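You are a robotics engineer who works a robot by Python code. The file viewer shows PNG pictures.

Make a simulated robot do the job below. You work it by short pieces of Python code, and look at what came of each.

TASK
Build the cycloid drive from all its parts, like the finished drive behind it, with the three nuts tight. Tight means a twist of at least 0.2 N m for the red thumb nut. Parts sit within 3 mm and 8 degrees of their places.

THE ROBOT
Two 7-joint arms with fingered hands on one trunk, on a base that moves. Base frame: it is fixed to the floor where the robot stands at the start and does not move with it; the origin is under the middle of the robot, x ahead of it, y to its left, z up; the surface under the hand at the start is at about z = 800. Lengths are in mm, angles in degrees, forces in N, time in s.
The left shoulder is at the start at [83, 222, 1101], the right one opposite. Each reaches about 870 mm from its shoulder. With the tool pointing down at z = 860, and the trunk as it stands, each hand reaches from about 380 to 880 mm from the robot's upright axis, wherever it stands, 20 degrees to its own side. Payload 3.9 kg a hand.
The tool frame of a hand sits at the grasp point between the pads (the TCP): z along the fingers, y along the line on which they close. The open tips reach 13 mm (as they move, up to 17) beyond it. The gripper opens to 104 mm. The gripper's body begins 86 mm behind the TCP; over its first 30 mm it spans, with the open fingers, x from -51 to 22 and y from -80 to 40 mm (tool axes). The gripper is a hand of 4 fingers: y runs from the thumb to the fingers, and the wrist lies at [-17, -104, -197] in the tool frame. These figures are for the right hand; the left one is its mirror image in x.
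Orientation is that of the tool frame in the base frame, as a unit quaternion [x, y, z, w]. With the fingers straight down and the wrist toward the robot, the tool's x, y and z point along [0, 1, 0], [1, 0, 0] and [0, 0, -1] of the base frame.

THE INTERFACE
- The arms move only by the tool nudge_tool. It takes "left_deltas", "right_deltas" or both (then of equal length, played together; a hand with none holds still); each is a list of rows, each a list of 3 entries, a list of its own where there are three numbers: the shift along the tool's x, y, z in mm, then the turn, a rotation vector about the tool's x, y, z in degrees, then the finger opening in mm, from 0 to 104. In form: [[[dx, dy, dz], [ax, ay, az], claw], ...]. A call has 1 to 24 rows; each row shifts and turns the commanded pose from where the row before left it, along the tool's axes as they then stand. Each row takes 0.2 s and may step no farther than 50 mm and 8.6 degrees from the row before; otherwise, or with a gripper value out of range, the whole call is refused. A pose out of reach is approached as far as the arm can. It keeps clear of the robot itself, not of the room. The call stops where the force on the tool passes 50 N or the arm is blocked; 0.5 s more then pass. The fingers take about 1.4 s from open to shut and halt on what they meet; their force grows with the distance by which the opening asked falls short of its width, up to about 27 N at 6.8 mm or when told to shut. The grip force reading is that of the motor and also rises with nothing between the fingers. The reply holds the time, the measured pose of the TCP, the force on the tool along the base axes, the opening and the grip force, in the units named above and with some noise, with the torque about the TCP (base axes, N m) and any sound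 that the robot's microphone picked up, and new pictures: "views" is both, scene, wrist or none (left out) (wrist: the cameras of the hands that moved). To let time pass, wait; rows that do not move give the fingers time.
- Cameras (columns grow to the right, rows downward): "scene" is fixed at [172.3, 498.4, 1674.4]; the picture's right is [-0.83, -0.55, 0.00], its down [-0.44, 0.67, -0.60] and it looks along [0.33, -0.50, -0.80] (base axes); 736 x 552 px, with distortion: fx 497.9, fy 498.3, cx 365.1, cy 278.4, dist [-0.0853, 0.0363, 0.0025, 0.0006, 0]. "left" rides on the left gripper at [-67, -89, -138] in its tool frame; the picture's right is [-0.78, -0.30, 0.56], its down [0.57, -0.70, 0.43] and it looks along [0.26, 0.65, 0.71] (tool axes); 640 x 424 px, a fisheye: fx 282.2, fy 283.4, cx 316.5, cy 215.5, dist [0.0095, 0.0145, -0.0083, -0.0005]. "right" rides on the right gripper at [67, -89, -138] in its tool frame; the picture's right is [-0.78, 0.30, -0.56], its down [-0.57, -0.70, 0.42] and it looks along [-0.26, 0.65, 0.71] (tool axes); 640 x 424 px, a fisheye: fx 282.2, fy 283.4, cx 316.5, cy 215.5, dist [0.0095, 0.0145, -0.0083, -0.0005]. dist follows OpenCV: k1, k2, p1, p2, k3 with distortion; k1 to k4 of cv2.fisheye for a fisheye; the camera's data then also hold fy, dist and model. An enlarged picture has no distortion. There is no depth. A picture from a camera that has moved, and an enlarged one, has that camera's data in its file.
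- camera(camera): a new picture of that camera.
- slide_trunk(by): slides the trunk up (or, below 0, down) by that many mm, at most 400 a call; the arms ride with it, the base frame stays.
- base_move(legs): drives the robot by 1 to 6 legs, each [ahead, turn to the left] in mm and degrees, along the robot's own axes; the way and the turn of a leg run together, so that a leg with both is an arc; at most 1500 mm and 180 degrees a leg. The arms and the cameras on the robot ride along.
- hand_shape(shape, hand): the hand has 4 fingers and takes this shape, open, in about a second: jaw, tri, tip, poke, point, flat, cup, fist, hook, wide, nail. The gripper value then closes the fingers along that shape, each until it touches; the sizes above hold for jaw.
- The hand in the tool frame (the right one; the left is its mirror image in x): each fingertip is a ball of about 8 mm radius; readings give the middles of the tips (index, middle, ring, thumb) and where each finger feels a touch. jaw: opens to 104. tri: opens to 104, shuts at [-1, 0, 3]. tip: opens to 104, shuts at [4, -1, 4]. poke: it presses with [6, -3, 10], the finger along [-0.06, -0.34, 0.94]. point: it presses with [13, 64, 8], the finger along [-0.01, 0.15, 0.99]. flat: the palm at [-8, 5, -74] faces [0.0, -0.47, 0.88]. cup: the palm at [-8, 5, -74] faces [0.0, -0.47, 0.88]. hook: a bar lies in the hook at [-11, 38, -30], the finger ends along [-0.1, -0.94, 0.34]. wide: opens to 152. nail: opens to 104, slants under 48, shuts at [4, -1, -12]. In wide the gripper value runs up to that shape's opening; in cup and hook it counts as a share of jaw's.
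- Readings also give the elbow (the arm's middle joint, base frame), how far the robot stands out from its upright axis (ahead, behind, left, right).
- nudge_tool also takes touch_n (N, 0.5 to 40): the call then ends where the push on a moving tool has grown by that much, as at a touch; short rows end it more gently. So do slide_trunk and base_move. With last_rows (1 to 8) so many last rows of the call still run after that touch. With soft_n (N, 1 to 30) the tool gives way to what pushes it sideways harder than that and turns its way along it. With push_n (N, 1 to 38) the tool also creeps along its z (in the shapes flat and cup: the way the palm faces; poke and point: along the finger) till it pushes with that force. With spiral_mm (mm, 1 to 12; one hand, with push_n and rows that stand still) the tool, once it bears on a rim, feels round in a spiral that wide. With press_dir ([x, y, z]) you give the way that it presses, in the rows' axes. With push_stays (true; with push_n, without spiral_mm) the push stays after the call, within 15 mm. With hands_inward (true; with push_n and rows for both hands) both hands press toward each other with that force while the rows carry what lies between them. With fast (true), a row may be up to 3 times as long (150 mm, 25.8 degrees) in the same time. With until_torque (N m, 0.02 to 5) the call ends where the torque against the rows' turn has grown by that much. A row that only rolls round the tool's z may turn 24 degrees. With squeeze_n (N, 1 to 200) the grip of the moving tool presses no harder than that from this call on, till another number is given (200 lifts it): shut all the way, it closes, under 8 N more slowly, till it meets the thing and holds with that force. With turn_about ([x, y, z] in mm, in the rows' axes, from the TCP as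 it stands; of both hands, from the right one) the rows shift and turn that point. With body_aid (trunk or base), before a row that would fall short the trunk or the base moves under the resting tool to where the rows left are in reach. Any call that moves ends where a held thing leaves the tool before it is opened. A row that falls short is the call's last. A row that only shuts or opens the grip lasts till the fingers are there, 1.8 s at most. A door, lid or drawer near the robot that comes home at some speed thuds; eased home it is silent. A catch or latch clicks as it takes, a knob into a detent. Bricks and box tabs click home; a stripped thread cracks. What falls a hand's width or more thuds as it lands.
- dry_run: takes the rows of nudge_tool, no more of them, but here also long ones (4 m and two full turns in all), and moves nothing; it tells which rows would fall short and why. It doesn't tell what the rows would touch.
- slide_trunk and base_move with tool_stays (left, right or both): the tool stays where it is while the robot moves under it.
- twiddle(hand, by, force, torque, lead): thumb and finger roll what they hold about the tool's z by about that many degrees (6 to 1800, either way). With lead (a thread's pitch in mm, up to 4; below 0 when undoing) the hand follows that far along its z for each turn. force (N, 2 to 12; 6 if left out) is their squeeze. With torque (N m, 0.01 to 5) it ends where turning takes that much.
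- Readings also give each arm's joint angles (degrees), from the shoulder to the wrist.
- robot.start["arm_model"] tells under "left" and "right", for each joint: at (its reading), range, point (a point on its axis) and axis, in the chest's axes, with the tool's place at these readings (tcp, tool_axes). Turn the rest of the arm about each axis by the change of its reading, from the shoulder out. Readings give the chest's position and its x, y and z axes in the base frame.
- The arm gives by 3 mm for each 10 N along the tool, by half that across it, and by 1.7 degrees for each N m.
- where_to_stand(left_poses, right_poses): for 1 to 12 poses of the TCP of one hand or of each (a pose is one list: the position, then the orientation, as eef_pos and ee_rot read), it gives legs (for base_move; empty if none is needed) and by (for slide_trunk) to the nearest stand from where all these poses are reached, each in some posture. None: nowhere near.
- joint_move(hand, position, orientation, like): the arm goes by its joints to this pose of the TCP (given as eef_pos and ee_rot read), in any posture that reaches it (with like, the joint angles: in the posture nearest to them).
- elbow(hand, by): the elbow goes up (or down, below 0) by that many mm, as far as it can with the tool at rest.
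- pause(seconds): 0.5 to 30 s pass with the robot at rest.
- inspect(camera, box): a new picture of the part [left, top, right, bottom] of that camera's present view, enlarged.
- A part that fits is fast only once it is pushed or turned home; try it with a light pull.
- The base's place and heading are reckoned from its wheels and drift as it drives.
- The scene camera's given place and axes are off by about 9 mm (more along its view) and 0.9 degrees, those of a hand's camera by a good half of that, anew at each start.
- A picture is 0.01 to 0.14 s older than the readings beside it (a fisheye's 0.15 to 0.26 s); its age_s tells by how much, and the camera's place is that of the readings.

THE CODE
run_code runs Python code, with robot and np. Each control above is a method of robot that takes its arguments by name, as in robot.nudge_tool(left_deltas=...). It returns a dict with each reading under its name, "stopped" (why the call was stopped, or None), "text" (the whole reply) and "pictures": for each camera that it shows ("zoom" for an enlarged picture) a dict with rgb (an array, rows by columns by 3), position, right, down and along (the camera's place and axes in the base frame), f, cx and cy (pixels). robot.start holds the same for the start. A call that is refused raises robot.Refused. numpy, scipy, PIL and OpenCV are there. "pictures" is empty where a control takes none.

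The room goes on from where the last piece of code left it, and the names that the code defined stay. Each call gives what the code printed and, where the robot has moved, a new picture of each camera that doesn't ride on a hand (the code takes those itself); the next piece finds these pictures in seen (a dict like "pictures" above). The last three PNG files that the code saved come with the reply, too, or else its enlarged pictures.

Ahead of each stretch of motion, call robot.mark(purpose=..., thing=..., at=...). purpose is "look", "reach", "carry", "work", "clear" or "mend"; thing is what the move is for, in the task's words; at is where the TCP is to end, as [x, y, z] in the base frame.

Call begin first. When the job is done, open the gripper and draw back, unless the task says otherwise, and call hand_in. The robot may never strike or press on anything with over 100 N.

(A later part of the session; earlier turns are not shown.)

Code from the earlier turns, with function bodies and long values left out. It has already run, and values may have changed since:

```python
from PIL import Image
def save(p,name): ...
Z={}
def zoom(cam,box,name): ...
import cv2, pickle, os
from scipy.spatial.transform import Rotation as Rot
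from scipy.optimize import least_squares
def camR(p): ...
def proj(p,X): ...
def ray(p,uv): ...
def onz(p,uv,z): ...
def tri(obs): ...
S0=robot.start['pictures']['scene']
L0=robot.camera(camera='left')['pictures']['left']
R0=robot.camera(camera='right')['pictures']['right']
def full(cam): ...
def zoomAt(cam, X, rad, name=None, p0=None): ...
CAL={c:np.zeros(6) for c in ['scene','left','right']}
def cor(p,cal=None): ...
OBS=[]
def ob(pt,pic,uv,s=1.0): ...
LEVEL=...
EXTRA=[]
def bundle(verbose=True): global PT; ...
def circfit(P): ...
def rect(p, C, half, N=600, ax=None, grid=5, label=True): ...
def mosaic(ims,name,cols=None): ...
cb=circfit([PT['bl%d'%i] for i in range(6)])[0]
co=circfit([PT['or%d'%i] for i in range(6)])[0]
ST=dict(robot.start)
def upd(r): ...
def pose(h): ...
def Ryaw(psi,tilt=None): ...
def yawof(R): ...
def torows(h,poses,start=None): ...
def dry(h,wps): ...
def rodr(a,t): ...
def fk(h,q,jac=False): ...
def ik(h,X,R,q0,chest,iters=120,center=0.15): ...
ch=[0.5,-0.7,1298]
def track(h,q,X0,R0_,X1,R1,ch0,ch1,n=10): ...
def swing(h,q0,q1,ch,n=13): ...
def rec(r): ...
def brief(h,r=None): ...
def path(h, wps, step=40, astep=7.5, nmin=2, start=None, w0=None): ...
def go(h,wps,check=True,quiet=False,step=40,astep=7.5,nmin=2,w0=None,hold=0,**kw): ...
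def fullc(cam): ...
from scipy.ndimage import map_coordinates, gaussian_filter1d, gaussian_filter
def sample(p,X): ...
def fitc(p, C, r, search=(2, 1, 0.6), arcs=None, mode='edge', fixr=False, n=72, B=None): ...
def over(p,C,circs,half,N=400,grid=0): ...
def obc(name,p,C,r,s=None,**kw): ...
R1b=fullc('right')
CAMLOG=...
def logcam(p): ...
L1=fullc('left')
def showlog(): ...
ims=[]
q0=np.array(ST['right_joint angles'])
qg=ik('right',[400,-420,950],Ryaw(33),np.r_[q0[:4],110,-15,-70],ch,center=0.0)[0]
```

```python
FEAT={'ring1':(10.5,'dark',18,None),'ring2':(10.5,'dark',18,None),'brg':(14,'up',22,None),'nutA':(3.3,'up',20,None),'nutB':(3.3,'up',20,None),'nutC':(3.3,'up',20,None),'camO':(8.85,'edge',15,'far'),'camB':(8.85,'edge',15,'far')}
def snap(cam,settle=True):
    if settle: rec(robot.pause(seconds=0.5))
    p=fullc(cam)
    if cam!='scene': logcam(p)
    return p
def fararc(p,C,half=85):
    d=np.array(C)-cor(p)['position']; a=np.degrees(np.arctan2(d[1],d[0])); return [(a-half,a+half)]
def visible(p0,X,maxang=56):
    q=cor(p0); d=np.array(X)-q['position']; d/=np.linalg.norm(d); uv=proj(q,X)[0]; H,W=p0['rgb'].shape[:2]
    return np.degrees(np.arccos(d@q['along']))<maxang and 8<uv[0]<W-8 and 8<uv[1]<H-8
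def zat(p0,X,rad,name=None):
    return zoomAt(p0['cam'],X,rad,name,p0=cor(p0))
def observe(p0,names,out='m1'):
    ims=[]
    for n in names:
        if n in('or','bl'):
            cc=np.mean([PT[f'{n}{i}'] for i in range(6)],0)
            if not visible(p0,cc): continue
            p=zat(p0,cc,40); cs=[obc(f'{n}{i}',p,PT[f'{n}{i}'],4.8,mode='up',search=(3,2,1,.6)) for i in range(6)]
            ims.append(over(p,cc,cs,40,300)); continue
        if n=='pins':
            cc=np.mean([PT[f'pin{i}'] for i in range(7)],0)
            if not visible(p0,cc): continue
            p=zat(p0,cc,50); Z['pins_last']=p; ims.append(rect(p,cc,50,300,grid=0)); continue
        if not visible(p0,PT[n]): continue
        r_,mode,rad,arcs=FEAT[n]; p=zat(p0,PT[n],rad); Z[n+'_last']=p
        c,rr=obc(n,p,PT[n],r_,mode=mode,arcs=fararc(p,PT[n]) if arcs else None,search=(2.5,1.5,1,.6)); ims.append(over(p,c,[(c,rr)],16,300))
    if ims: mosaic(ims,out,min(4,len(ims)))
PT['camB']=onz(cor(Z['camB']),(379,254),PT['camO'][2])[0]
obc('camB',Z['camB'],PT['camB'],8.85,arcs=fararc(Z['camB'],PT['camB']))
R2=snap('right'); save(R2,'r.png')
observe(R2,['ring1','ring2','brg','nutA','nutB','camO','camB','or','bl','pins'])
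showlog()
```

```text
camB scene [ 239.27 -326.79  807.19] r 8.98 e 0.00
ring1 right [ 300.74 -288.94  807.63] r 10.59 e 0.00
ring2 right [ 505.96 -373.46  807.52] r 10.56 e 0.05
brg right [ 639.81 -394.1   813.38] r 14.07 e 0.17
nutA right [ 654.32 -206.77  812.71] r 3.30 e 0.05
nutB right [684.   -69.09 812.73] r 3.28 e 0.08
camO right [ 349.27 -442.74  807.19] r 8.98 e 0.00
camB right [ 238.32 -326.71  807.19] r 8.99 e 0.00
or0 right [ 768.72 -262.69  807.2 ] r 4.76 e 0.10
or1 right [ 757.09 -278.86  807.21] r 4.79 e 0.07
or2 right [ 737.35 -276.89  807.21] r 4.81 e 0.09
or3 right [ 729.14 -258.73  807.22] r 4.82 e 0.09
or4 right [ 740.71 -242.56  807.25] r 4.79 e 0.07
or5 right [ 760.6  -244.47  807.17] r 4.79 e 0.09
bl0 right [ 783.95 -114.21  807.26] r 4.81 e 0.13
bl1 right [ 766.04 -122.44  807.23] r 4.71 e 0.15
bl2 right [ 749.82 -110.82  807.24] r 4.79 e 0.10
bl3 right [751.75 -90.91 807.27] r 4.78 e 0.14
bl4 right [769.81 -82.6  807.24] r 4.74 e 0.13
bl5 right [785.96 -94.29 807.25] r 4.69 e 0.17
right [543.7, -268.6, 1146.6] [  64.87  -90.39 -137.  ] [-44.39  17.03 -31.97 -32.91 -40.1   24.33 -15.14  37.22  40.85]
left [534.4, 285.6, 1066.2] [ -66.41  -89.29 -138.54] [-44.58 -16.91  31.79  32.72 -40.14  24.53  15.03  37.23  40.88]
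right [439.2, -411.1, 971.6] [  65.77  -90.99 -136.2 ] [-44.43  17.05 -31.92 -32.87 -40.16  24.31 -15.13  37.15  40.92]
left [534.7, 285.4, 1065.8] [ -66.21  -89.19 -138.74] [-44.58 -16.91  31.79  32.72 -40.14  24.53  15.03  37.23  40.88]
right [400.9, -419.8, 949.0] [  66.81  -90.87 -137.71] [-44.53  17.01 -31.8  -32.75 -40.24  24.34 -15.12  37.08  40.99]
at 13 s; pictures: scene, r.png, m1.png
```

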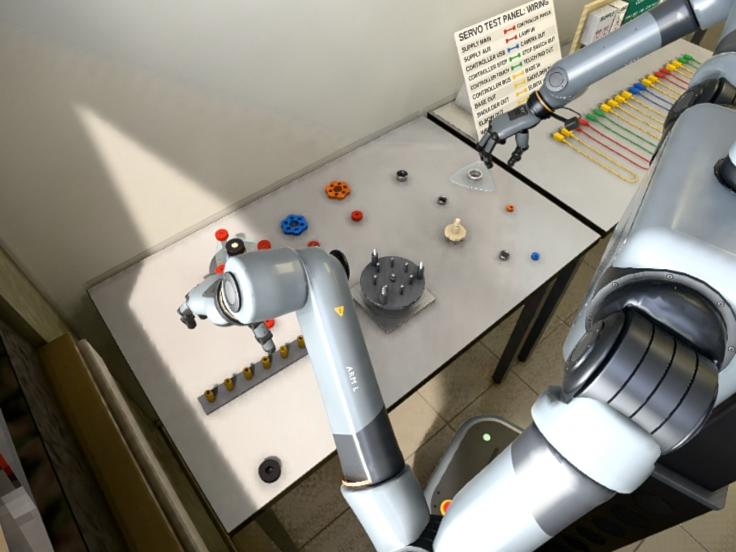

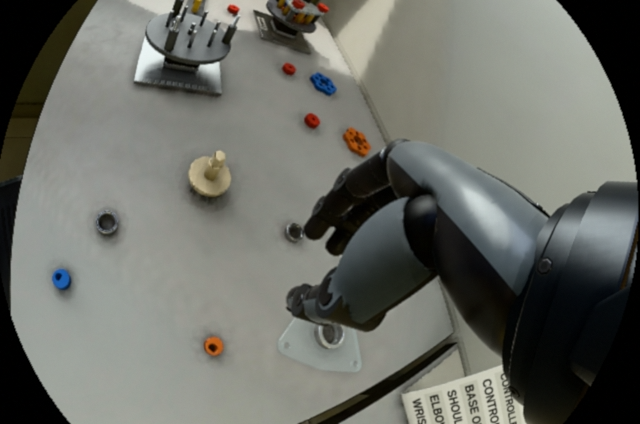

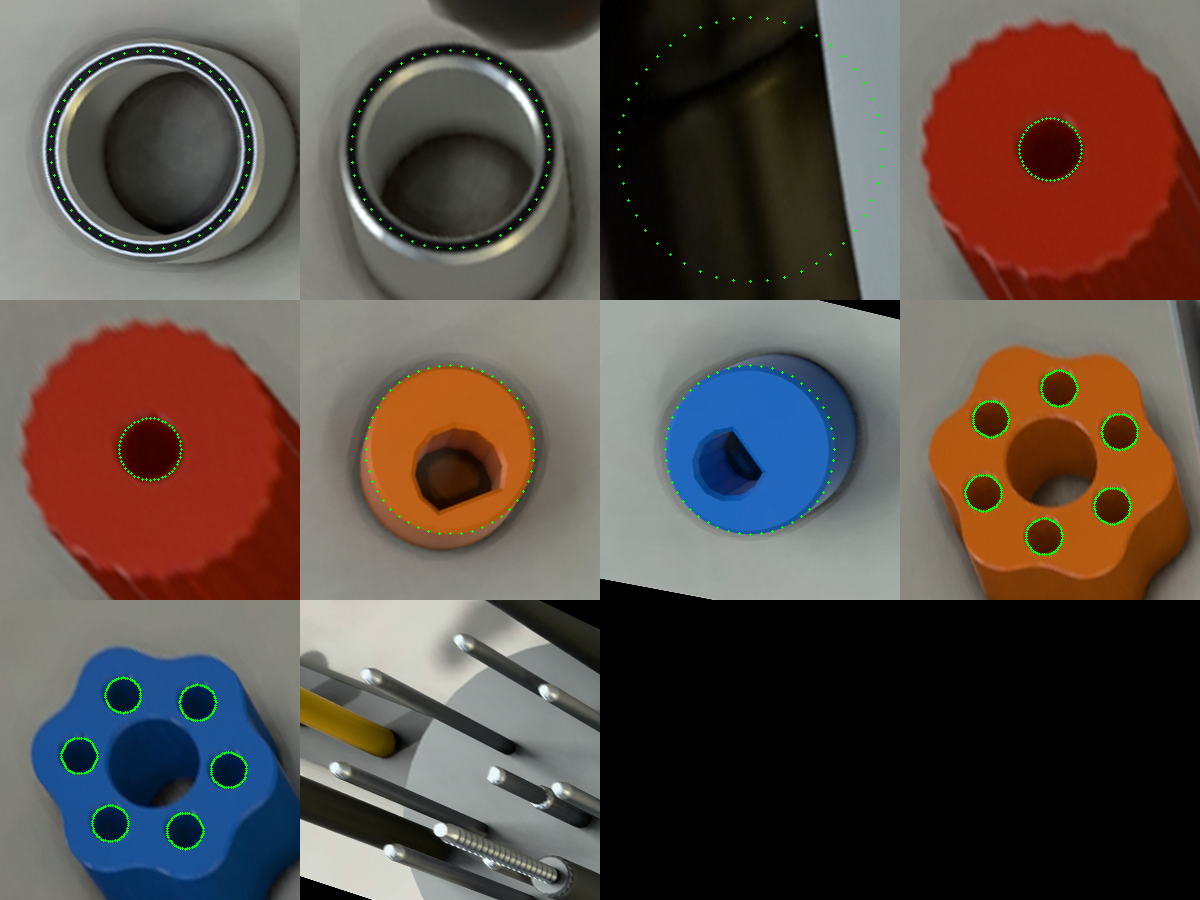

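```python
OBS[:]=[o for o in OBS if not(o[0]=='brg' and o[1] is Z['brg_last'])]
save(Z['pins_last'],'a.png')
bundle(False)
def showpts(ns=['camO','camB','ring1','ring2','brg','nutA','or0','bl0','pin0','stud0','rol0','fl']):
    for n in ns: print(n,PT[n],end='; ')
    print(); print(circfit([PT['pin%d'%i] for i in range(7)]),np.linalg.norm(PT['rol0']-PT['rol6'])/6)
showpts()
p=zat(R2,PT['fl']-[0,0,30],45,'flangeR2')
p=zat(R2,[464,-49,850],90,'baseR3')
```

```text
cost 55.222465300836724 n 336
{'scene': array([ -9.44,   0.91, -11.19,  -0.83,  -0.7 ,  -0.9 ]), 'left': array([ 5.64, -3.4 ,  1.56, -0.62, -0.78,  0.02]), 'right': array([-0.67,  1.41, -2.42,  0.53, -0.24, -0.43])}
sd [1.   1.77 2.02 0.06 0.05 0.04 1.58 1.45 1.76 0.15 0.13 0.06 1.29 1.02 1.68 0.04 0.03 0.03]
[('rol0', 'left', [-2.1, 1.3])]
camO [ 349.5  -444.63  807.94]; camB [ 239.23 -328.14  807.43]; ring1 [ 301.72 -290.58  808.15]; ring2 [ 507.19 -376.18  808.33]; brg [ 638.59 -398.97  814.78]; nutA [ 657.32 -209.49  813.67]; or0 [ 772.4  -266.18  808.53]; bl0 [ 788.26 -117.29  808.55]; pin0 [485.96 -83.15 883.82]; stud0 [520.37 -69.59 907.34]; rol0 [626.95 339.52 836.11]; fl [ 425.84 -279.12  861.12]; 
(array([465.32, -51.47]), np.float64(38.04437063442049)) 40.07867503005081
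at 13 s; pictures: a.png, flangeR2.png, baseR3.png
```

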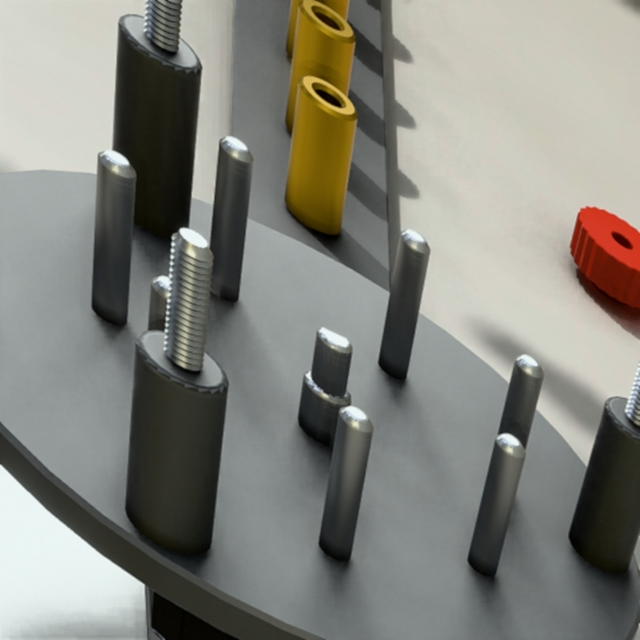

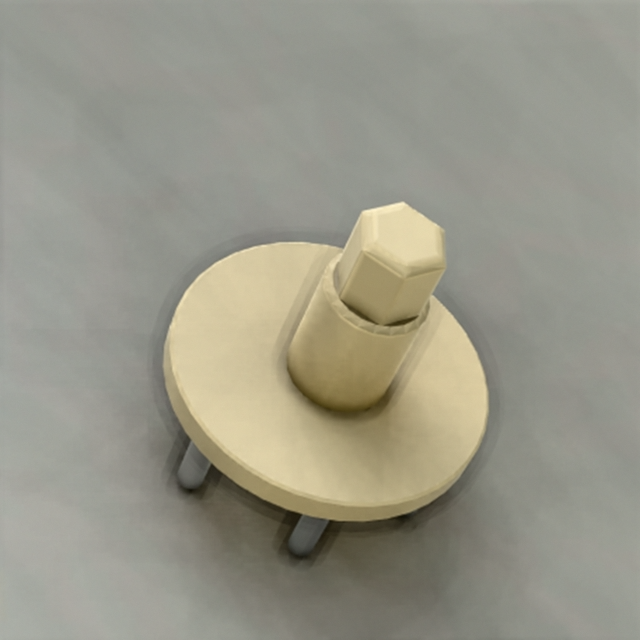

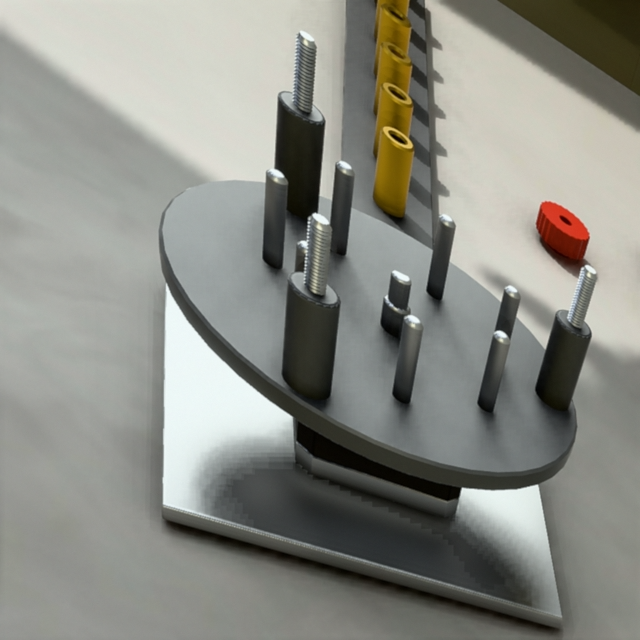

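```python
VD={}
def vkey(p): return (p['cam'],)+tuple(np.round(p['position'],1))
def cor(p,cal=None,vd=None):
    if p.get('corrected'): return p
    c=(cal or CAL)[p['cam']]
    if p['cam']!='scene': c=c+(VD if vd is None else vd).get(vkey(p),0)
    R=camR(p); q=dict(p)
    q['position']=np.array(p['position'],float)+c[:3]@R
    q['right'],q['down'],q['along']=Rot.from_rotvec(np.radians(c[3:])).as_matrix()@R; q['corrected']=True
    return q
def bundle(verbose=False,sp=0.5,sr=0.08):
    names=sorted({o[0] for o in OBS}); names=[n for n in names if len([o for o in OBS if o[0]==n])>=2]
    X0=np.array([tri([(cor(o[1]),o[2]) for o in OBS if o[0]==n])[0] for n in names]); ix={n:i for i,n in enumerate(names)}
    obs=[o for o in OBS if o[0] in ix]; pics={}
    for o in obs: pics.setdefault(id(o[1]),[]).append(o)
    keys=list(dict.fromkeys(vkey(o[1]) for o in obs if o[1]['cam']!='scene')); nk=18+6*len(keys)
    def res(v,det=False):
        cal=dict(scene=v[:6],left=v[6:12],right=v[12:18]); vd={k:v[18+6*i:24+6*i] for i,k in enumerate(keys)}; X=v[nk:].reshape(-1,3); r=[]; dd=[]
        for oo in pics.values():
            q=cor(oo[0][1],cal,vd); e=(proj(q,X[[ix[o[0]] for o in oo]])-np.array([o[2] for o in oo]))/np.array([o[3] for o in oo])[:,None]
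            r.append(e.ravel())
            if det: dd+=[(o[0],o[1]['cam'],ee) for o,ee in zip(oo,e)]
        if det: return dd
        r.append(v[:3]/6); r.append(v[3:6]/0.6)
        for k in (6,12): r.append(v[k:k+3]/3); r.append(v[k+3:k+6]/0.35)
        for d in vd.values(): r.append(d[:3]/sp); r.append(d[3:]/sr)
        for g in LEVEL:
            zz=X[[ix[n] for n in g if n in ix],2]; r.append((zz-zz.mean())/0.1)
        for f in EXTRA: r.append(np.atleast_1d(f(cal,{n:X[i] for n,i in ix.items()})))
        return np.concatenate(r)
    v0=np.r_[CAL['scene'],CAL['left'],CAL['right'],np.concatenate([VD.get(k,np.zeros(6)) for k in keys]),X0.ravel()]
    s=least_squares(res,v0,loss='soft_l1',f_scale=2,max_nfev=25); v=s.x
    CAL['scene'],CAL['left'],CAL['right']=v[:6],v[6:12],v[12:18]
    for i,k in enumerate(keys): VD[k]=v[18+6*i:24+6*i]
    PT.update({n:v[nk:].reshape(-1,3)[i] for n,i in ix.items()})
    sd=np.sqrt(np.diag(np.linalg.inv(s.jac.T@s.jac)))
    print('cost %.1f'%s.cost,'n',len(s.fun)); print(CAL); print('sd',sd[:18])
    if verbose:
        for k in keys: print([float(x) if not isinstance(x,str) else x for x in k],VD[k])
    print([(n,c,e.round(1).tolist()) for n,c,e in res(v,True) if np.abs(e).max()>2.5])
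def regular(names,R,sgn,sig=0.08):
    def f(cal,X):
        P=np.array([X[n][:2] for n in names]); z=(P-P.mean(0))@[1,1j]; k=np.exp(sgn*2j*np.pi*np.arange(len(names))/len(names))
        a=np.angle((z/k).sum()); d=z-R*k*np.exp(1j*a); return np.r_[d.real,d.imag]/sig
    return f
EXTRA[:]=[regular([f'pin{i}' for i in range(7)],38,-1),regular([f'or{i}' for i in range(6)],20,-1),regular([f'bl{i}' for i in range(6)],20,-1),
          lambda cal,X:(np.linalg.norm(X['rol0']-X['rol6'])-240)/0.3]
LEVEL[2]=['bl%d'%i for i in range(6)]+['or%d'%i for i in range(6)]; 
bundle(True); showpts()
```

```text
cost 32.0 n 399
{'scene': array([ -4.92,   0.87, -10.99,  -0.72,  -0.54,  -0.48]), 'left': array([ 6.44, -0.8 , -0.53, -0.23, -0.63,  0.24]), 'right': array([-0.22,  1.39, -1.36,  0.34,  0.14, -0.11])}
sd [2.72 1.89 2.35 0.06 0.1  0.13 2.04 1.89 2.03 0.18 0.16 0.14 1.49 1.51 1.8  0.1  0.1  0.12]
['left', 445.5, 218.8, 1204.8] [ 0.12 -0.02 -0.01 -0.01 -0.02  0.01]
['right', 453.4, -203.6, 1283.6] [-0.52  0.09  0.04  0.06  0.05 -0.02]
['right', 348.3, -345.2, 1107.8] [ 0.07  0.09  0.14 -0.02  0.03  0.  ]
['right', 288.3, -413.0, 1086.7] [ 0.42 -0.14 -0.22 -0.01 -0.08  0.02]
[]
camO [ 350.42 -444.32  807.73]; camB [ 239.17 -328.79  807.72]; ring1 [ 301.35 -290.84  808.15]; ring2 [ 507.16 -374.51  808.11]; brg [ 638.45 -396.16  814.09]; nutA [ 655.66 -206.83  813.16]; or0 [ 770.78 -262.45  807.85]; bl0 [ 785.58 -113.58  807.86]; pin0 [484.14 -82.28 883.68]; stud0 [518.34 -68.39 906.89]; rol0 [621.09 341.14 836.4 ]; fl [ 425.46 -278.37  860.82]; 
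(array([463.13, -50.64]), np.float64(38.00491728413962)) 39.99838577918541
at 13 s; pictures: none, as the robot has not moved
```

```python
def fitline(p,A,Bp,search=0.6,mode='edge',n=30):
    A=np.array(A,float);Bp=np.array(Bp,float)
    for it in range(3):
        d=(Bp-A); L=np.linalg.norm(d); d/=L; nr=np.array([-d[1],d[0],0]); s=np.linspace(0,L,n); t=np.arange(-search-.5,search+.5,.02)
        X=A+s[:,None,None]*d+t[None,:,None]*nr; v,_=sample(p,X.reshape(-1,3)); v=v.reshape(n,len(t),3)
        g=gaussian_filter1d(v,6,axis=1,order=1); g=np.linalg.norm(g,axis=2) if mode=='edge' else g.mean(2)*(1 if mode=='up' else -1)
        g[:,np.abs(t)>search]=-1e9; o=t[g.argmax(1)]
        so=least_squares(lambda x:x[0]+x[1]*s-o,[0,0],loss='cauchy',f_scale=.05).x
        A,Bp=A+nr*so[0],Bp+nr*(so[0]+so[1]*L)
    d=Bp-A; return A,Bp,np.degrees(np.arctan2(d[1],d[0]))
def rxy(C,half,N,uv):
    uv=np.atleast_2d(np.array(uv,float)); s=2*half/N
    return np.array(C)+np.c_[-(uv[:,1]-(N-1)/2)*s,-(uv[:,0]-(N-1)/2)*s,np.zeros(len(uv))]
C0=np.r_[circfit([PT['pin%d'%i] for i in range(7)])[0],PT['pin0'][2]]
print(C0,[round(float(np.degrees(np.arctan2(*(PT[n]-C0)[1::-1]))),2) for n in ['pin%d'%i for i in range(7)]+['stud0','stud1','stud2']])
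mosaic([rect(Z['camO_last'],PT['camO'],10,500,grid=1),rect(Z['camB_last'],PT['camB'],10,500,grid=1),rect(Z['shaftS'],C0-[0,0,7.3],10,500,grid=1)],'m1')
mosaic([rect(Z['pins_last'],C0-[0,0,15],18,600,ax='v',grid=2),rect(Z['pins_last'],PT['stud1']-[0,0,26],30,600,ax='v',grid=2)],'m2')
```

```text
[463.13 -50.64 883.68] [-56.43, -107.76, -159.28, 149.29, 97.88, 46.42, -5.01, -17.83, -137.63, 101.74]
at 13 s; pictures: m1.png, m2.png
```

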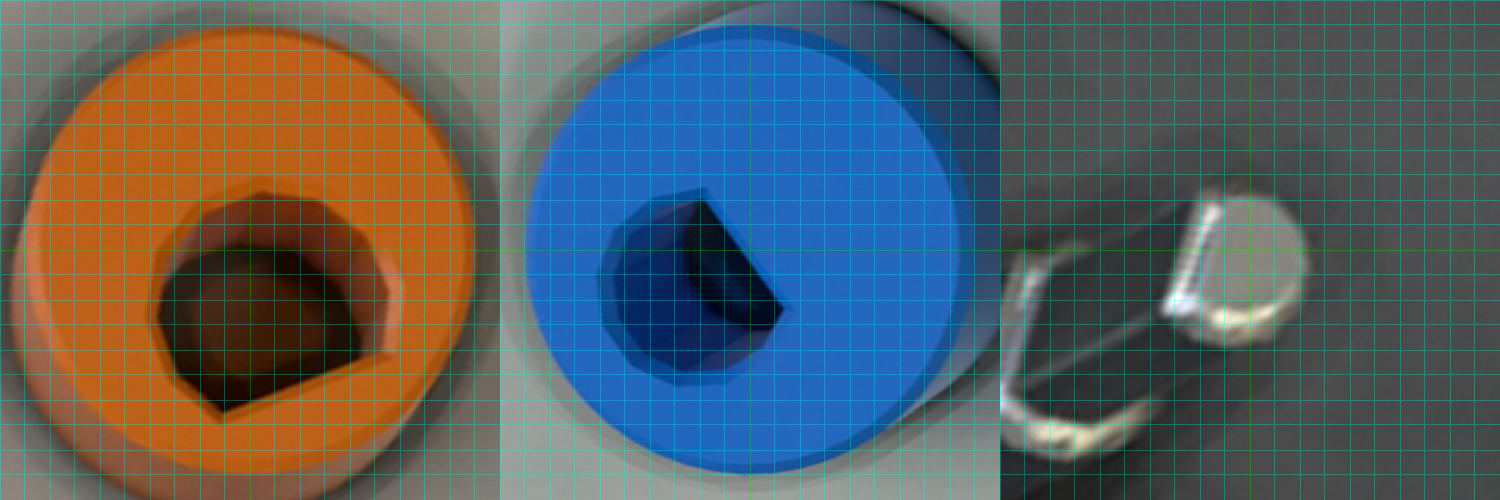

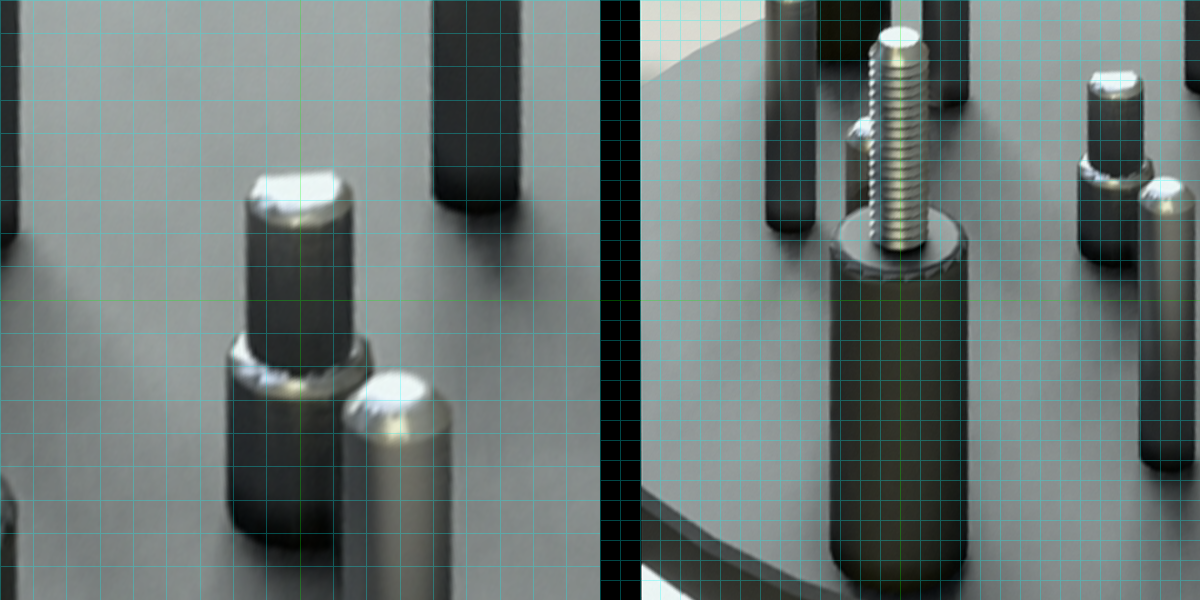

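```python
TH0=-17.85
def tcp_for(X,yaw,off):  # TCP so that the tool-frame point off lies at X
    return np.array(X,float)-Ryaw(yaw).apply(off)
yw=122.75
tgt=tcp_for([*PT['camO'][:2],835],yw,[-1.2,1.0,0])
robot.mark(purpose='reach',thing='orange cam',at=tgt.tolist())
r=go('right',[([365,-437,890],95,34),(tgt,yw,32)])
R3=snap('right'); brief('right'); save(R3,'r.png')
observe(R3,['ring1','ring2','camO','camB'])
pf=zat(R3,pose('right')[0]-[0,0,12],45,'fing')
```

```text
t=15.6 right pos [ 348.6 -447.3  836.8] yaw 122.77 z-axis [-0.06  0.22] w 32.5 gf 0.1 F [0.0, 0.3, 1.3] M [-0.04, 0.02, 0.01] stop: None
   tips [[9.2, 24.1, 3.9], [-10.8, 24.2, 4.1], [-31.0, -6.9, -53.9], [0.1, -26.1, 2.3]] q [27.0, 83.7, -61.6, 88.8, 122.4, -73.1, -127.8] chest 1298.2
    {"right joints allow a turn about the tool's z of": [110.0, -90.0]}
t=16.2 right pos [ 348.4 -447.3  837. ] yaw 122.52 z-axis [-0.06  0.22] w 32.5 gf 0.0 F [-0.3, -0.1, 0.4] M [0.04, -0.02, 0.0] stop: None
   tips [[9.2, 24.1, 3.9], [-10.8, 24.2, 4.1], [-31.0, -6.9, -53.9], [0.1, -26.1, 2.3]] q [27.0, 83.8, -61.6, 88.9, 122.4, -73.0, -127.7] chest 1298.2
ring1 right [ 300.89 -289.7   808.15] r 10.87 e 0.18
ring2 right [ 504.32 -377.56  808.11] r 10.60 e 0.05
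camO right [ 351.   -444.21  807.73] r 9.24 e 0.16
camB right [ 236.66 -328.14  807.72] r 5.83 e 0.15
at 16 s; pictures: scene, r.png, m1.png, fing.png
```

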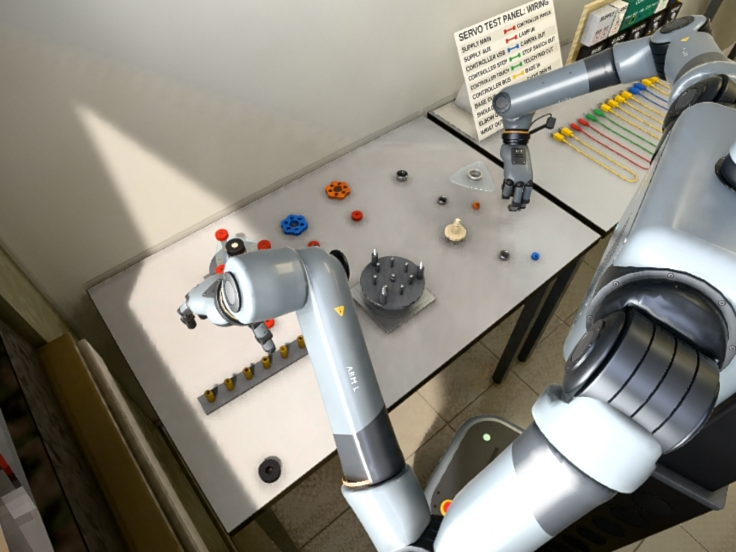

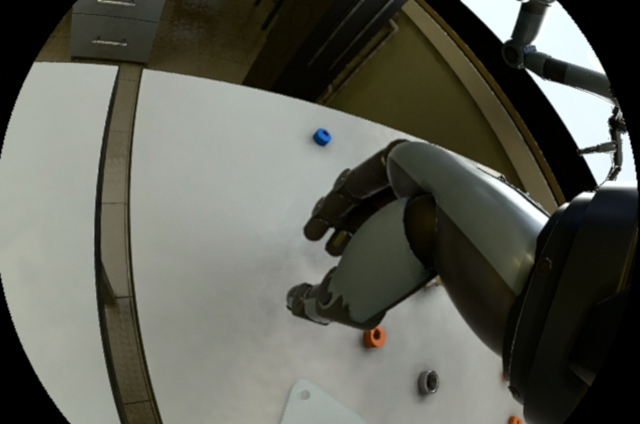

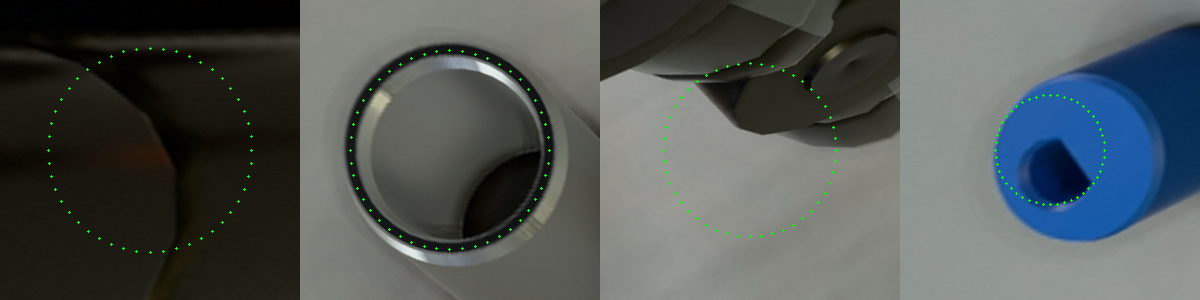

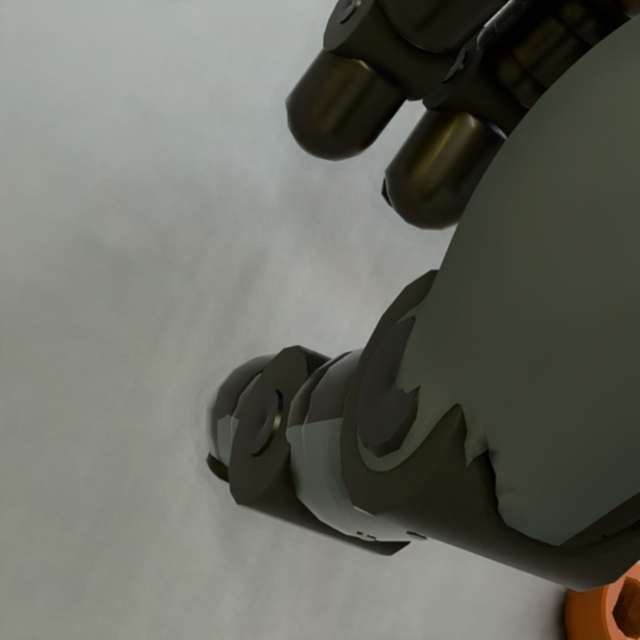

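```python
OBS[:]=[o for o in OBS if not(o[0]=='camO') and not (vkey(o[1])==vkey(R3) and o[0] in('ring1','camB'))]
print(r['text'][-600:])
S1=fullc('scene')
g=onz(cor(S1),(476,204),807.7)[0]; print(g)
pS=zat(S1,g,20,'camO2'); c,rr,e=fitc(pS,g,8.9,arcs=fararc(pS,g),search=(3,2,1,.6)); print(c,rr,e)
PT['camO']=c
pR_=zat(R3,c,18,'camO2R')
d=np.abs(S1['rgb'].astype(int)-S0['rgb'].astype(int)).max(2); Image.fromarray(np.clip(d*3,0,255).astype(np.uint8)).save('a.png')
obc('camB',Z['camB_last'],PT['camB']+[-2,-1,0],8.9,arcs=fararc(Z['camB_last'],PT['camB'],100),search=(2,1,.6),fixr=True)
mosaic([rect(pS,c,12,500,grid=1),rect(pR_,c,12,500,grid=1)],'m1')
```

```text
.3, 1.3]
right_moment: [-0.04, 0.02, 0.01]
right_width: 32.5
right_grasp_force: 0.1
right_shape: tri
right_fingertips: [[9.2, 24.1, 3.9], [-10.8, 24.2, 4.1], [-31.0, -6.9, -53.9], [0.1, -26.1, 2.3]]
right_joint angles: [27.0, 83.7, -61.6, 88.8, 122.4, -73.1, -127.8]
right_elbow: [151.6, -497.4, 1260.9]
right joints allow a turn about the tool's z of: [110.0, -90.0]
trunk travel left (down, up): [-750.0, 190.0]
robot x, y, heading: [0.0, 0.5, -0.1]
stands out: [612.0, 235.0, 491.0, 590.0]
chest position: [-0.3, -1.0, 1298.2]
chest axes: [[1.0, 0.0, -0.0001], [0.0, 1.0, 0.0], [0.0001, 0.0, 1.0]]
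[ 427.85 -405.69  807.7 ]
[ 426.77 -405.23  807.7 ] 8.867566863521882 0.04550260082952694
camB right [ 235.7  -331.12  807.72] r 8.90 e 0.07
at 16 s; pictures: camO2R.png, a.png, m1.png
```

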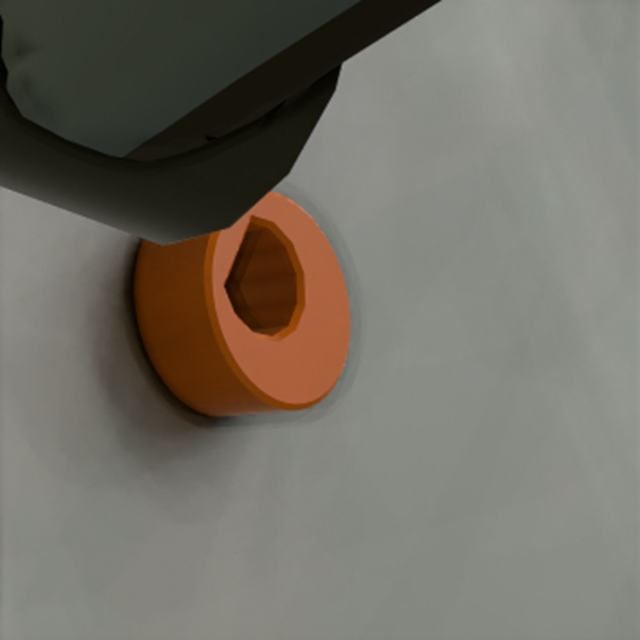

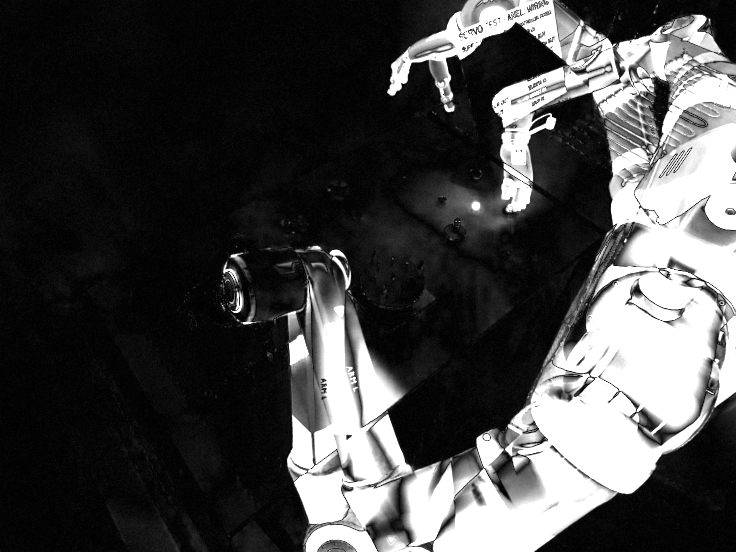

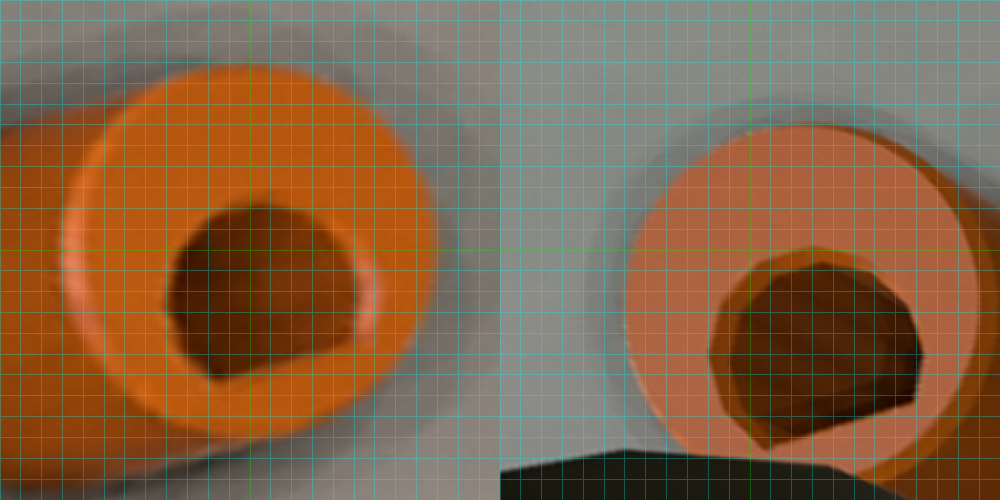

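```python
obc('camO',pS,c,8.9,arcs=fararc(pS,c)); obc('camO',pR_,c+[-2.7,-2.7,0],8.75,arcs=[(-20,120)],fixr=True)
def ballfit(p,X,arcs,r=8):
    q=cor(p); d=np.array(X)-q['position']; d/=np.linalg.norm(d); a=q['right']-d*(q['right']@d); a/=np.linalg.norm(a); b=np.cross(d,a)
    return fitc(p,X,r,arcs=arcs,B=[a,b],search=(3,2,1,.6),mode='up')
P_,R_=pose('right'); tips=P_+R_.apply(np.array(ST['right_fingertips']))
im=pf['rgb'].copy(); BALL=[]
for i,arcs in [(0,[(35,215)]),(1,[(35,150),(190,215)]),(3,[(170,250)])]:
    cc,rr,e=ballfit(pf,tips[i],arcs); print(i,R_.inv().apply(cc-tips[i]),rr,e); BALL.append((cc,rr))
    u=proj(cor(pf),[cc,tips[i]]); cv2.circle(im,tuple(u[0].round().astype(int).tolist()),int(rr*pf['f']/((cc-cor(pf)['position'])@cor(pf)['along'])),(0,255,0),1); cv2.circle(im,tuple(u[1].round().astype(int).tolist()),3,(255,0,0),-1)
Image.fromarray(im).save('a.png')
bundle(True); showpts()
for i in (0,1,3):
    cc,rr,e=ballfit(pf,tips[i],{0:[(35,215)],1:[(35,150),(190,215)],3:[(170,250)]}[i]); print(i,R_.inv().apply(cc-tips[i]),rr,e)
showlog()
```

```text
camO scene [ 426.77 -405.23  807.7 ] r 8.87 e 0.04
camO right [ 424.1  -407.94  807.7 ] r 8.75 e 0.05
0 [3.03 0.35 0.96] 7.415571660674932 0.05162035409941483
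1 [3.02 0.42 1.32] 7.306801305567877 0.056130407238104835
3 [-8.81  1.4  -4.89] 18.883145803407288 0.06480120696984285
cost 34.9 n 407
{'scene': array([-2.66,  0.04, -9.51, -0.73, -0.52, -0.42]), 'left': array([ 8.88, -1.26, -1.22, -0.2 , -0.62,  0.3 ]), 'right': array([ 0.96,  3.45, -0.81,  0.34,  0.14, -0.05])}
sd [2.53 1.83 2.28 0.05 0.1  0.12 1.84 1.82 1.98 0.18 0.16 0.13 1.34 1.15 1.68 0.1  0.1  0.11]
['left', 445.5, 218.8, 1204.8] [ 0.14 -0.03 -0.03 -0.01 -0.02  0.01]
['right', 453.4, -203.6, 1283.6] [-0.47 -0.02  0.11  0.03  0.05 -0.03]
['right', 348.3, -345.2, 1107.8] [ 0.29 -0.17  0.31 -0.04  0.02 -0.01]
['right', 288.3, -413.0, 1086.7] [ 0.07  0.11 -0.99 -0.02 -0.05  0.01]
['right', 339.6, -559.8, 974.2] [ 0.1   0.16  0.28  0.05 -0.02  0.02]
[]
camO [ 426.49 -407.55  807.49]; camB [ 238.83 -331.38  807.47]; ring1 [ 300.97 -293.39  807.81]; ring2 [ 506.81 -376.87  807.73]; brg [ 638.16 -398.42  813.65]; nutA [ 655.19 -209.09  812.65]; or0 [ 770.41 -264.61  807.31]; bl0 [ 785.01 -115.76  807.32]; pin0 [483.54 -84.72 883.17]; stud0 [517.73 -70.78 906.33]; rol0 [620.06 338.8  835.72]; fl [ 425.06 -280.77  860.48]; 
(array([462.51, -53.1 ]), np.float64(38.00329724925579)) 39.99780108307598
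0 [ 0.66 -0.98  1.07] 7.381179696720522 0.04916889919345356
1 [ 0.81 -1.04  1.29] 7.226560711339775 0.054594989478348746
3 [1.8  0.41 0.65] 8.427290336784884 0.03435629358793223
right [543.7, -268.6, 1146.6] [  64.87  -90.39 -137.  ] [-44.39  17.03 -31.97 -32.91 -40.1   24.33 -15.14  37.22  40.85]
left [534.4, 285.6, 1066.2] [ -66.41  -89.29 -138.54] [-44.58 -16.91  31.79  32.72 -40.14  24.53  15.03  37.23  40.88]
right [439.2, -411.1, 971.6] [  65.77  -90.99 -136.2 ] [-44.43  17.05 -31.92 -32.87 -40.16  24.31 -15.13  37.15  40.92]
left [534.7, 285.4, 1065.8] [ -66.21  -89.19 -138.74] [-44.58 -16.91  31.79  32.72 -40.14  24.53  15.03  37.23  40.88]
right [400.9, -419.8, 949.0] [  66.81  -90.87 -137.71] [-44.53  17.01 -31.8  -32.75 -40.24  24.34 -15.12  37.08  40.99]
right [348.4, -447.3, 837.0] [  67.75  -89.6  -137.62] [-44.45  17.06 -31.89 -32.89 -40.07  24.41 -15.03  37.24  40.87]
at 16 s; pictures: a.png
```

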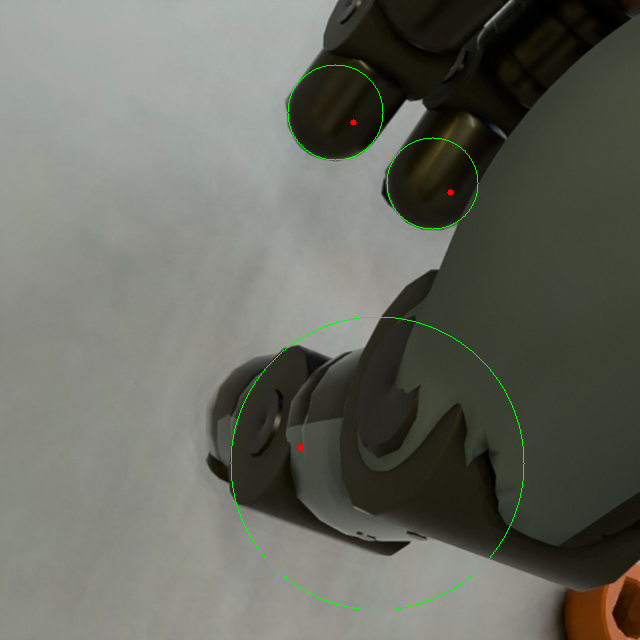

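```python
import copy
bak=(copy.deepcopy(CAL),copy.deepcopy(VD),copy.deepcopy(PT))
bundle(True,sp=0.05,sr=0.01); showpts()
CAL.update(bak[0]); VD.update(bak[1]); PT.update(bak[2])
# compare camera-given poses with the joint model
def fkw(h):
    x,Rt,P=fk(h,ST[h+'_joint angles']); A=np.array(ST['chest axes']).T; return A@x+ST['chest position'],A@Rt
x,Rt=fkw('right'); print(x,ST['right_eef_pos'],(R3['position']-x)@Rt)
```

```text
cost 86.2 n 407
{'scene': array([-6.26, -1.5 , -8.1 , -0.71, -0.65, -0.66]), 'left': array([ 9.08, -3.56,  0.74, -0.39, -0.7 ,  0.11]), 'right': array([ 0.49,  3.34, -0.27,  0.48, -0.04, -0.3 ])}
sd [1.2  1.69 1.98 0.05 0.05 0.05 1.59 1.47 1.72 0.14 0.13 0.07 1.28 0.99 1.63 0.04 0.05 0.04]
['left', 445.5, 218.8, 1204.8] [ 0. -0.  0. -0. -0.  0.]
['right', 453.4, -203.6, 1283.6] [-0.03  0.01  0.01  0.    0.01  0.  ]
['right', 348.3, -345.2, 1107.8] [ 0.02 -0.05  0.08 -0.02 -0.01  0.  ]
['right', 288.3, -413.0, 1086.7] [-0.    0.03 -0.9   0.01 -0.   -0.  ]
['right', 339.6, -559.8, 974.2] [ 0.01  0.01  0.04  0.   -0.    0.  ]
[('camB', 'right', [0.4, 2.9])]
camO [ 426.65 -407.8   806.96]; camB [ 239.44 -330.57  807.16]; ring1 [ 301.67 -292.91  807.43]; ring2 [ 507.06 -377.59  807.21]; brg [ 638.47 -399.98  812.93]; nutA [ 656.38 -210.63  812.09]; or0 [ 771.41 -266.82  806.73]; bl0 [ 786.85 -118.02  806.74]; pin0 [485.15 -85.33 882.9 ]; stud0 [519.39 -71.53 906.12]; rol0 [623.92 337.43 835.34]; fl [ 425.67 -280.98  860.17]; 
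(array([464.29, -53.6 ]), np.float64(38.00073573628692)) 39.99912907641862
[ 348.55 -447.5   836.83] [348.4, -447.3, 837.0] [  67.86  -89.08 -137.92]
at 16 s; pictures: none, as the robot has not moved
```

```python
MOUNT={}
q=cor(R3); P_,R_=pose('right')
Mn=np.mean([camR(p)@Rot.from_quat(qq).as_matrix() for h,x,qq,p in CAMLOG if h=='right'],0)
Mc=Rot.from_matrix(Rot.from_rotvec(np.radians(CAL['right'][3:])).as_matrix()@Mn).as_matrix()
MOUNT['right']=[R_.inv().apply(q['position']-P_)-[0.7,-1,1.1],Mc]; print(MOUNT)
def truetool(p):
    q=cor(p); cpos,Mc=MOUNT[p['cam']]; R=Rot.from_matrix(camR(q).T@Mc); return q['position']-R.apply(cpos),R
BIAS={'left':np.zeros(3),'right':np.zeros(3)}; YB={'left':0.,'right':0.}
def setbias(p):
    h=p['cam']; x,R=truetool(p); P,Rr=pose(h); BIAS[h]=P-x; YB[h]=(yawof(Rr)-yawof(R)+180)%360-180
    print('true tool',x,'yaw %.2f'%yawof(R),'tilt',(R.as_matrix()[:2,2]*57.3),'bias',BIAS[h],'%.2f'%YB[h])
def localize(p0,sp=1.0,sr=0.12):
    k=vkey(p0); obs=[o for o in OBS if vkey(o[1])==k and o[0] in PT]
    def res(d):
        r=[((proj(cor(o[1],None,{k:d}),PT[o[0]])[0]-o[2])/o[3]) for o in obs]; return np.concatenate(r+[d[:3]/sp,d[3:]/sr])
    s=least_squares(res,np.zeros(6),loss='soft_l1',f_scale=2); VD[k]=s.x; print('loc n',len(obs),s.x,'cost %.1f'%s.cost); setbias(p0)
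setbias(R3)
A,Bp,a=fitline(pR_,*rxy(c,12,500,[(272,446),(410,403)])); print(a-90-360, a+90)
```

```text
{'right': [array([  64.28,  -91.15, -138.15]), array([[-0.78,  0.3 , -0.55],
       [-0.57, -0.7 ,  0.42],
       [-0.27,  0.64,  0.72]])]}
true tool [ 348.21 -448.43  835.96] yaw 122.58 tilt [-0.08  0.25] bias [0.19 1.13 1.04] -0.06
-518.6174445015134 21.382555498486568
at 16 s; pictures: none, as the robot has not moved
```

```python
def flatang(p,C,a0,d,half=2.3,mode='edge'):
    n=np.array([np.cos(np.radians(a0)),np.sin(np.radians(a0)),0]); t=np.array([-n[1],n[0],0]); M=np.array(C)+n*d
    A,Bp,a=fitline(p,M-t*half,M+t*half,0.8,mode); a=(a-90+180)%360-180
    return a,((A+Bp)/2-C)@n
print(flatang(pR_,PT['camO'],-162,6.1),flatang(pS,PT['camO'],-162,5.9))
yw=round(-5+(360-162.5)-72.15,1); print(yw)
tgt=tcp_for([*PT['camO'][:2],826],yw,[-1.0,0.5,0])
robot.mark(purpose='reach',thing='orange cam',at=tgt.tolist())
r=go('right',[([400,-423,836]+BIAS['right'],yw,32),(tgt+BIAS['right'],yw,32)],step=25)
R4=snap('right'); setbias(R4)
pf=zat(R4,PT['camO'],30,'fing')
S1=fullc('scene'); zat(S1,PT['camO'],40,'a')
mosaic([rect(pf,PT['camO'],15,500,grid=1)],'m1')
```

```text
(np.float64(-162.33536373928735), np.float64(5.923205286031409)) (np.float64(-165.10463908804326), np.float64(5.650797392214501))
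120.3
t=17.7 right pos [ 426.4 -405.7  828. ] yaw 120.63 z-axis [0. 0.] w 32.5 gf 0.0 F [-0.2, 0.4, -0.1] M [-0.01, -0.02, -0.02] stop: None
   tips [[9.2, 24.1, 3.9], [-10.8, 24.2, 4.1], [-31.0, -6.9, -53.9], [0.1, -26.1, 2.3]] q [36.0, 71.0, -62.7, 77.3, 118.7, -76.5, -121.1] chest 1297.2
    {"right joints allow a turn about the tool's z of": [80.0, -90.0]}
true tool [ 426.76 -409.24  826.56] yaw 120.43 tilt [ 0.12 -0.03] bias [-0.66  3.34  1.34] 0.20
at 18 s; pictures: scene, fing.png, a.png, m1.png
```

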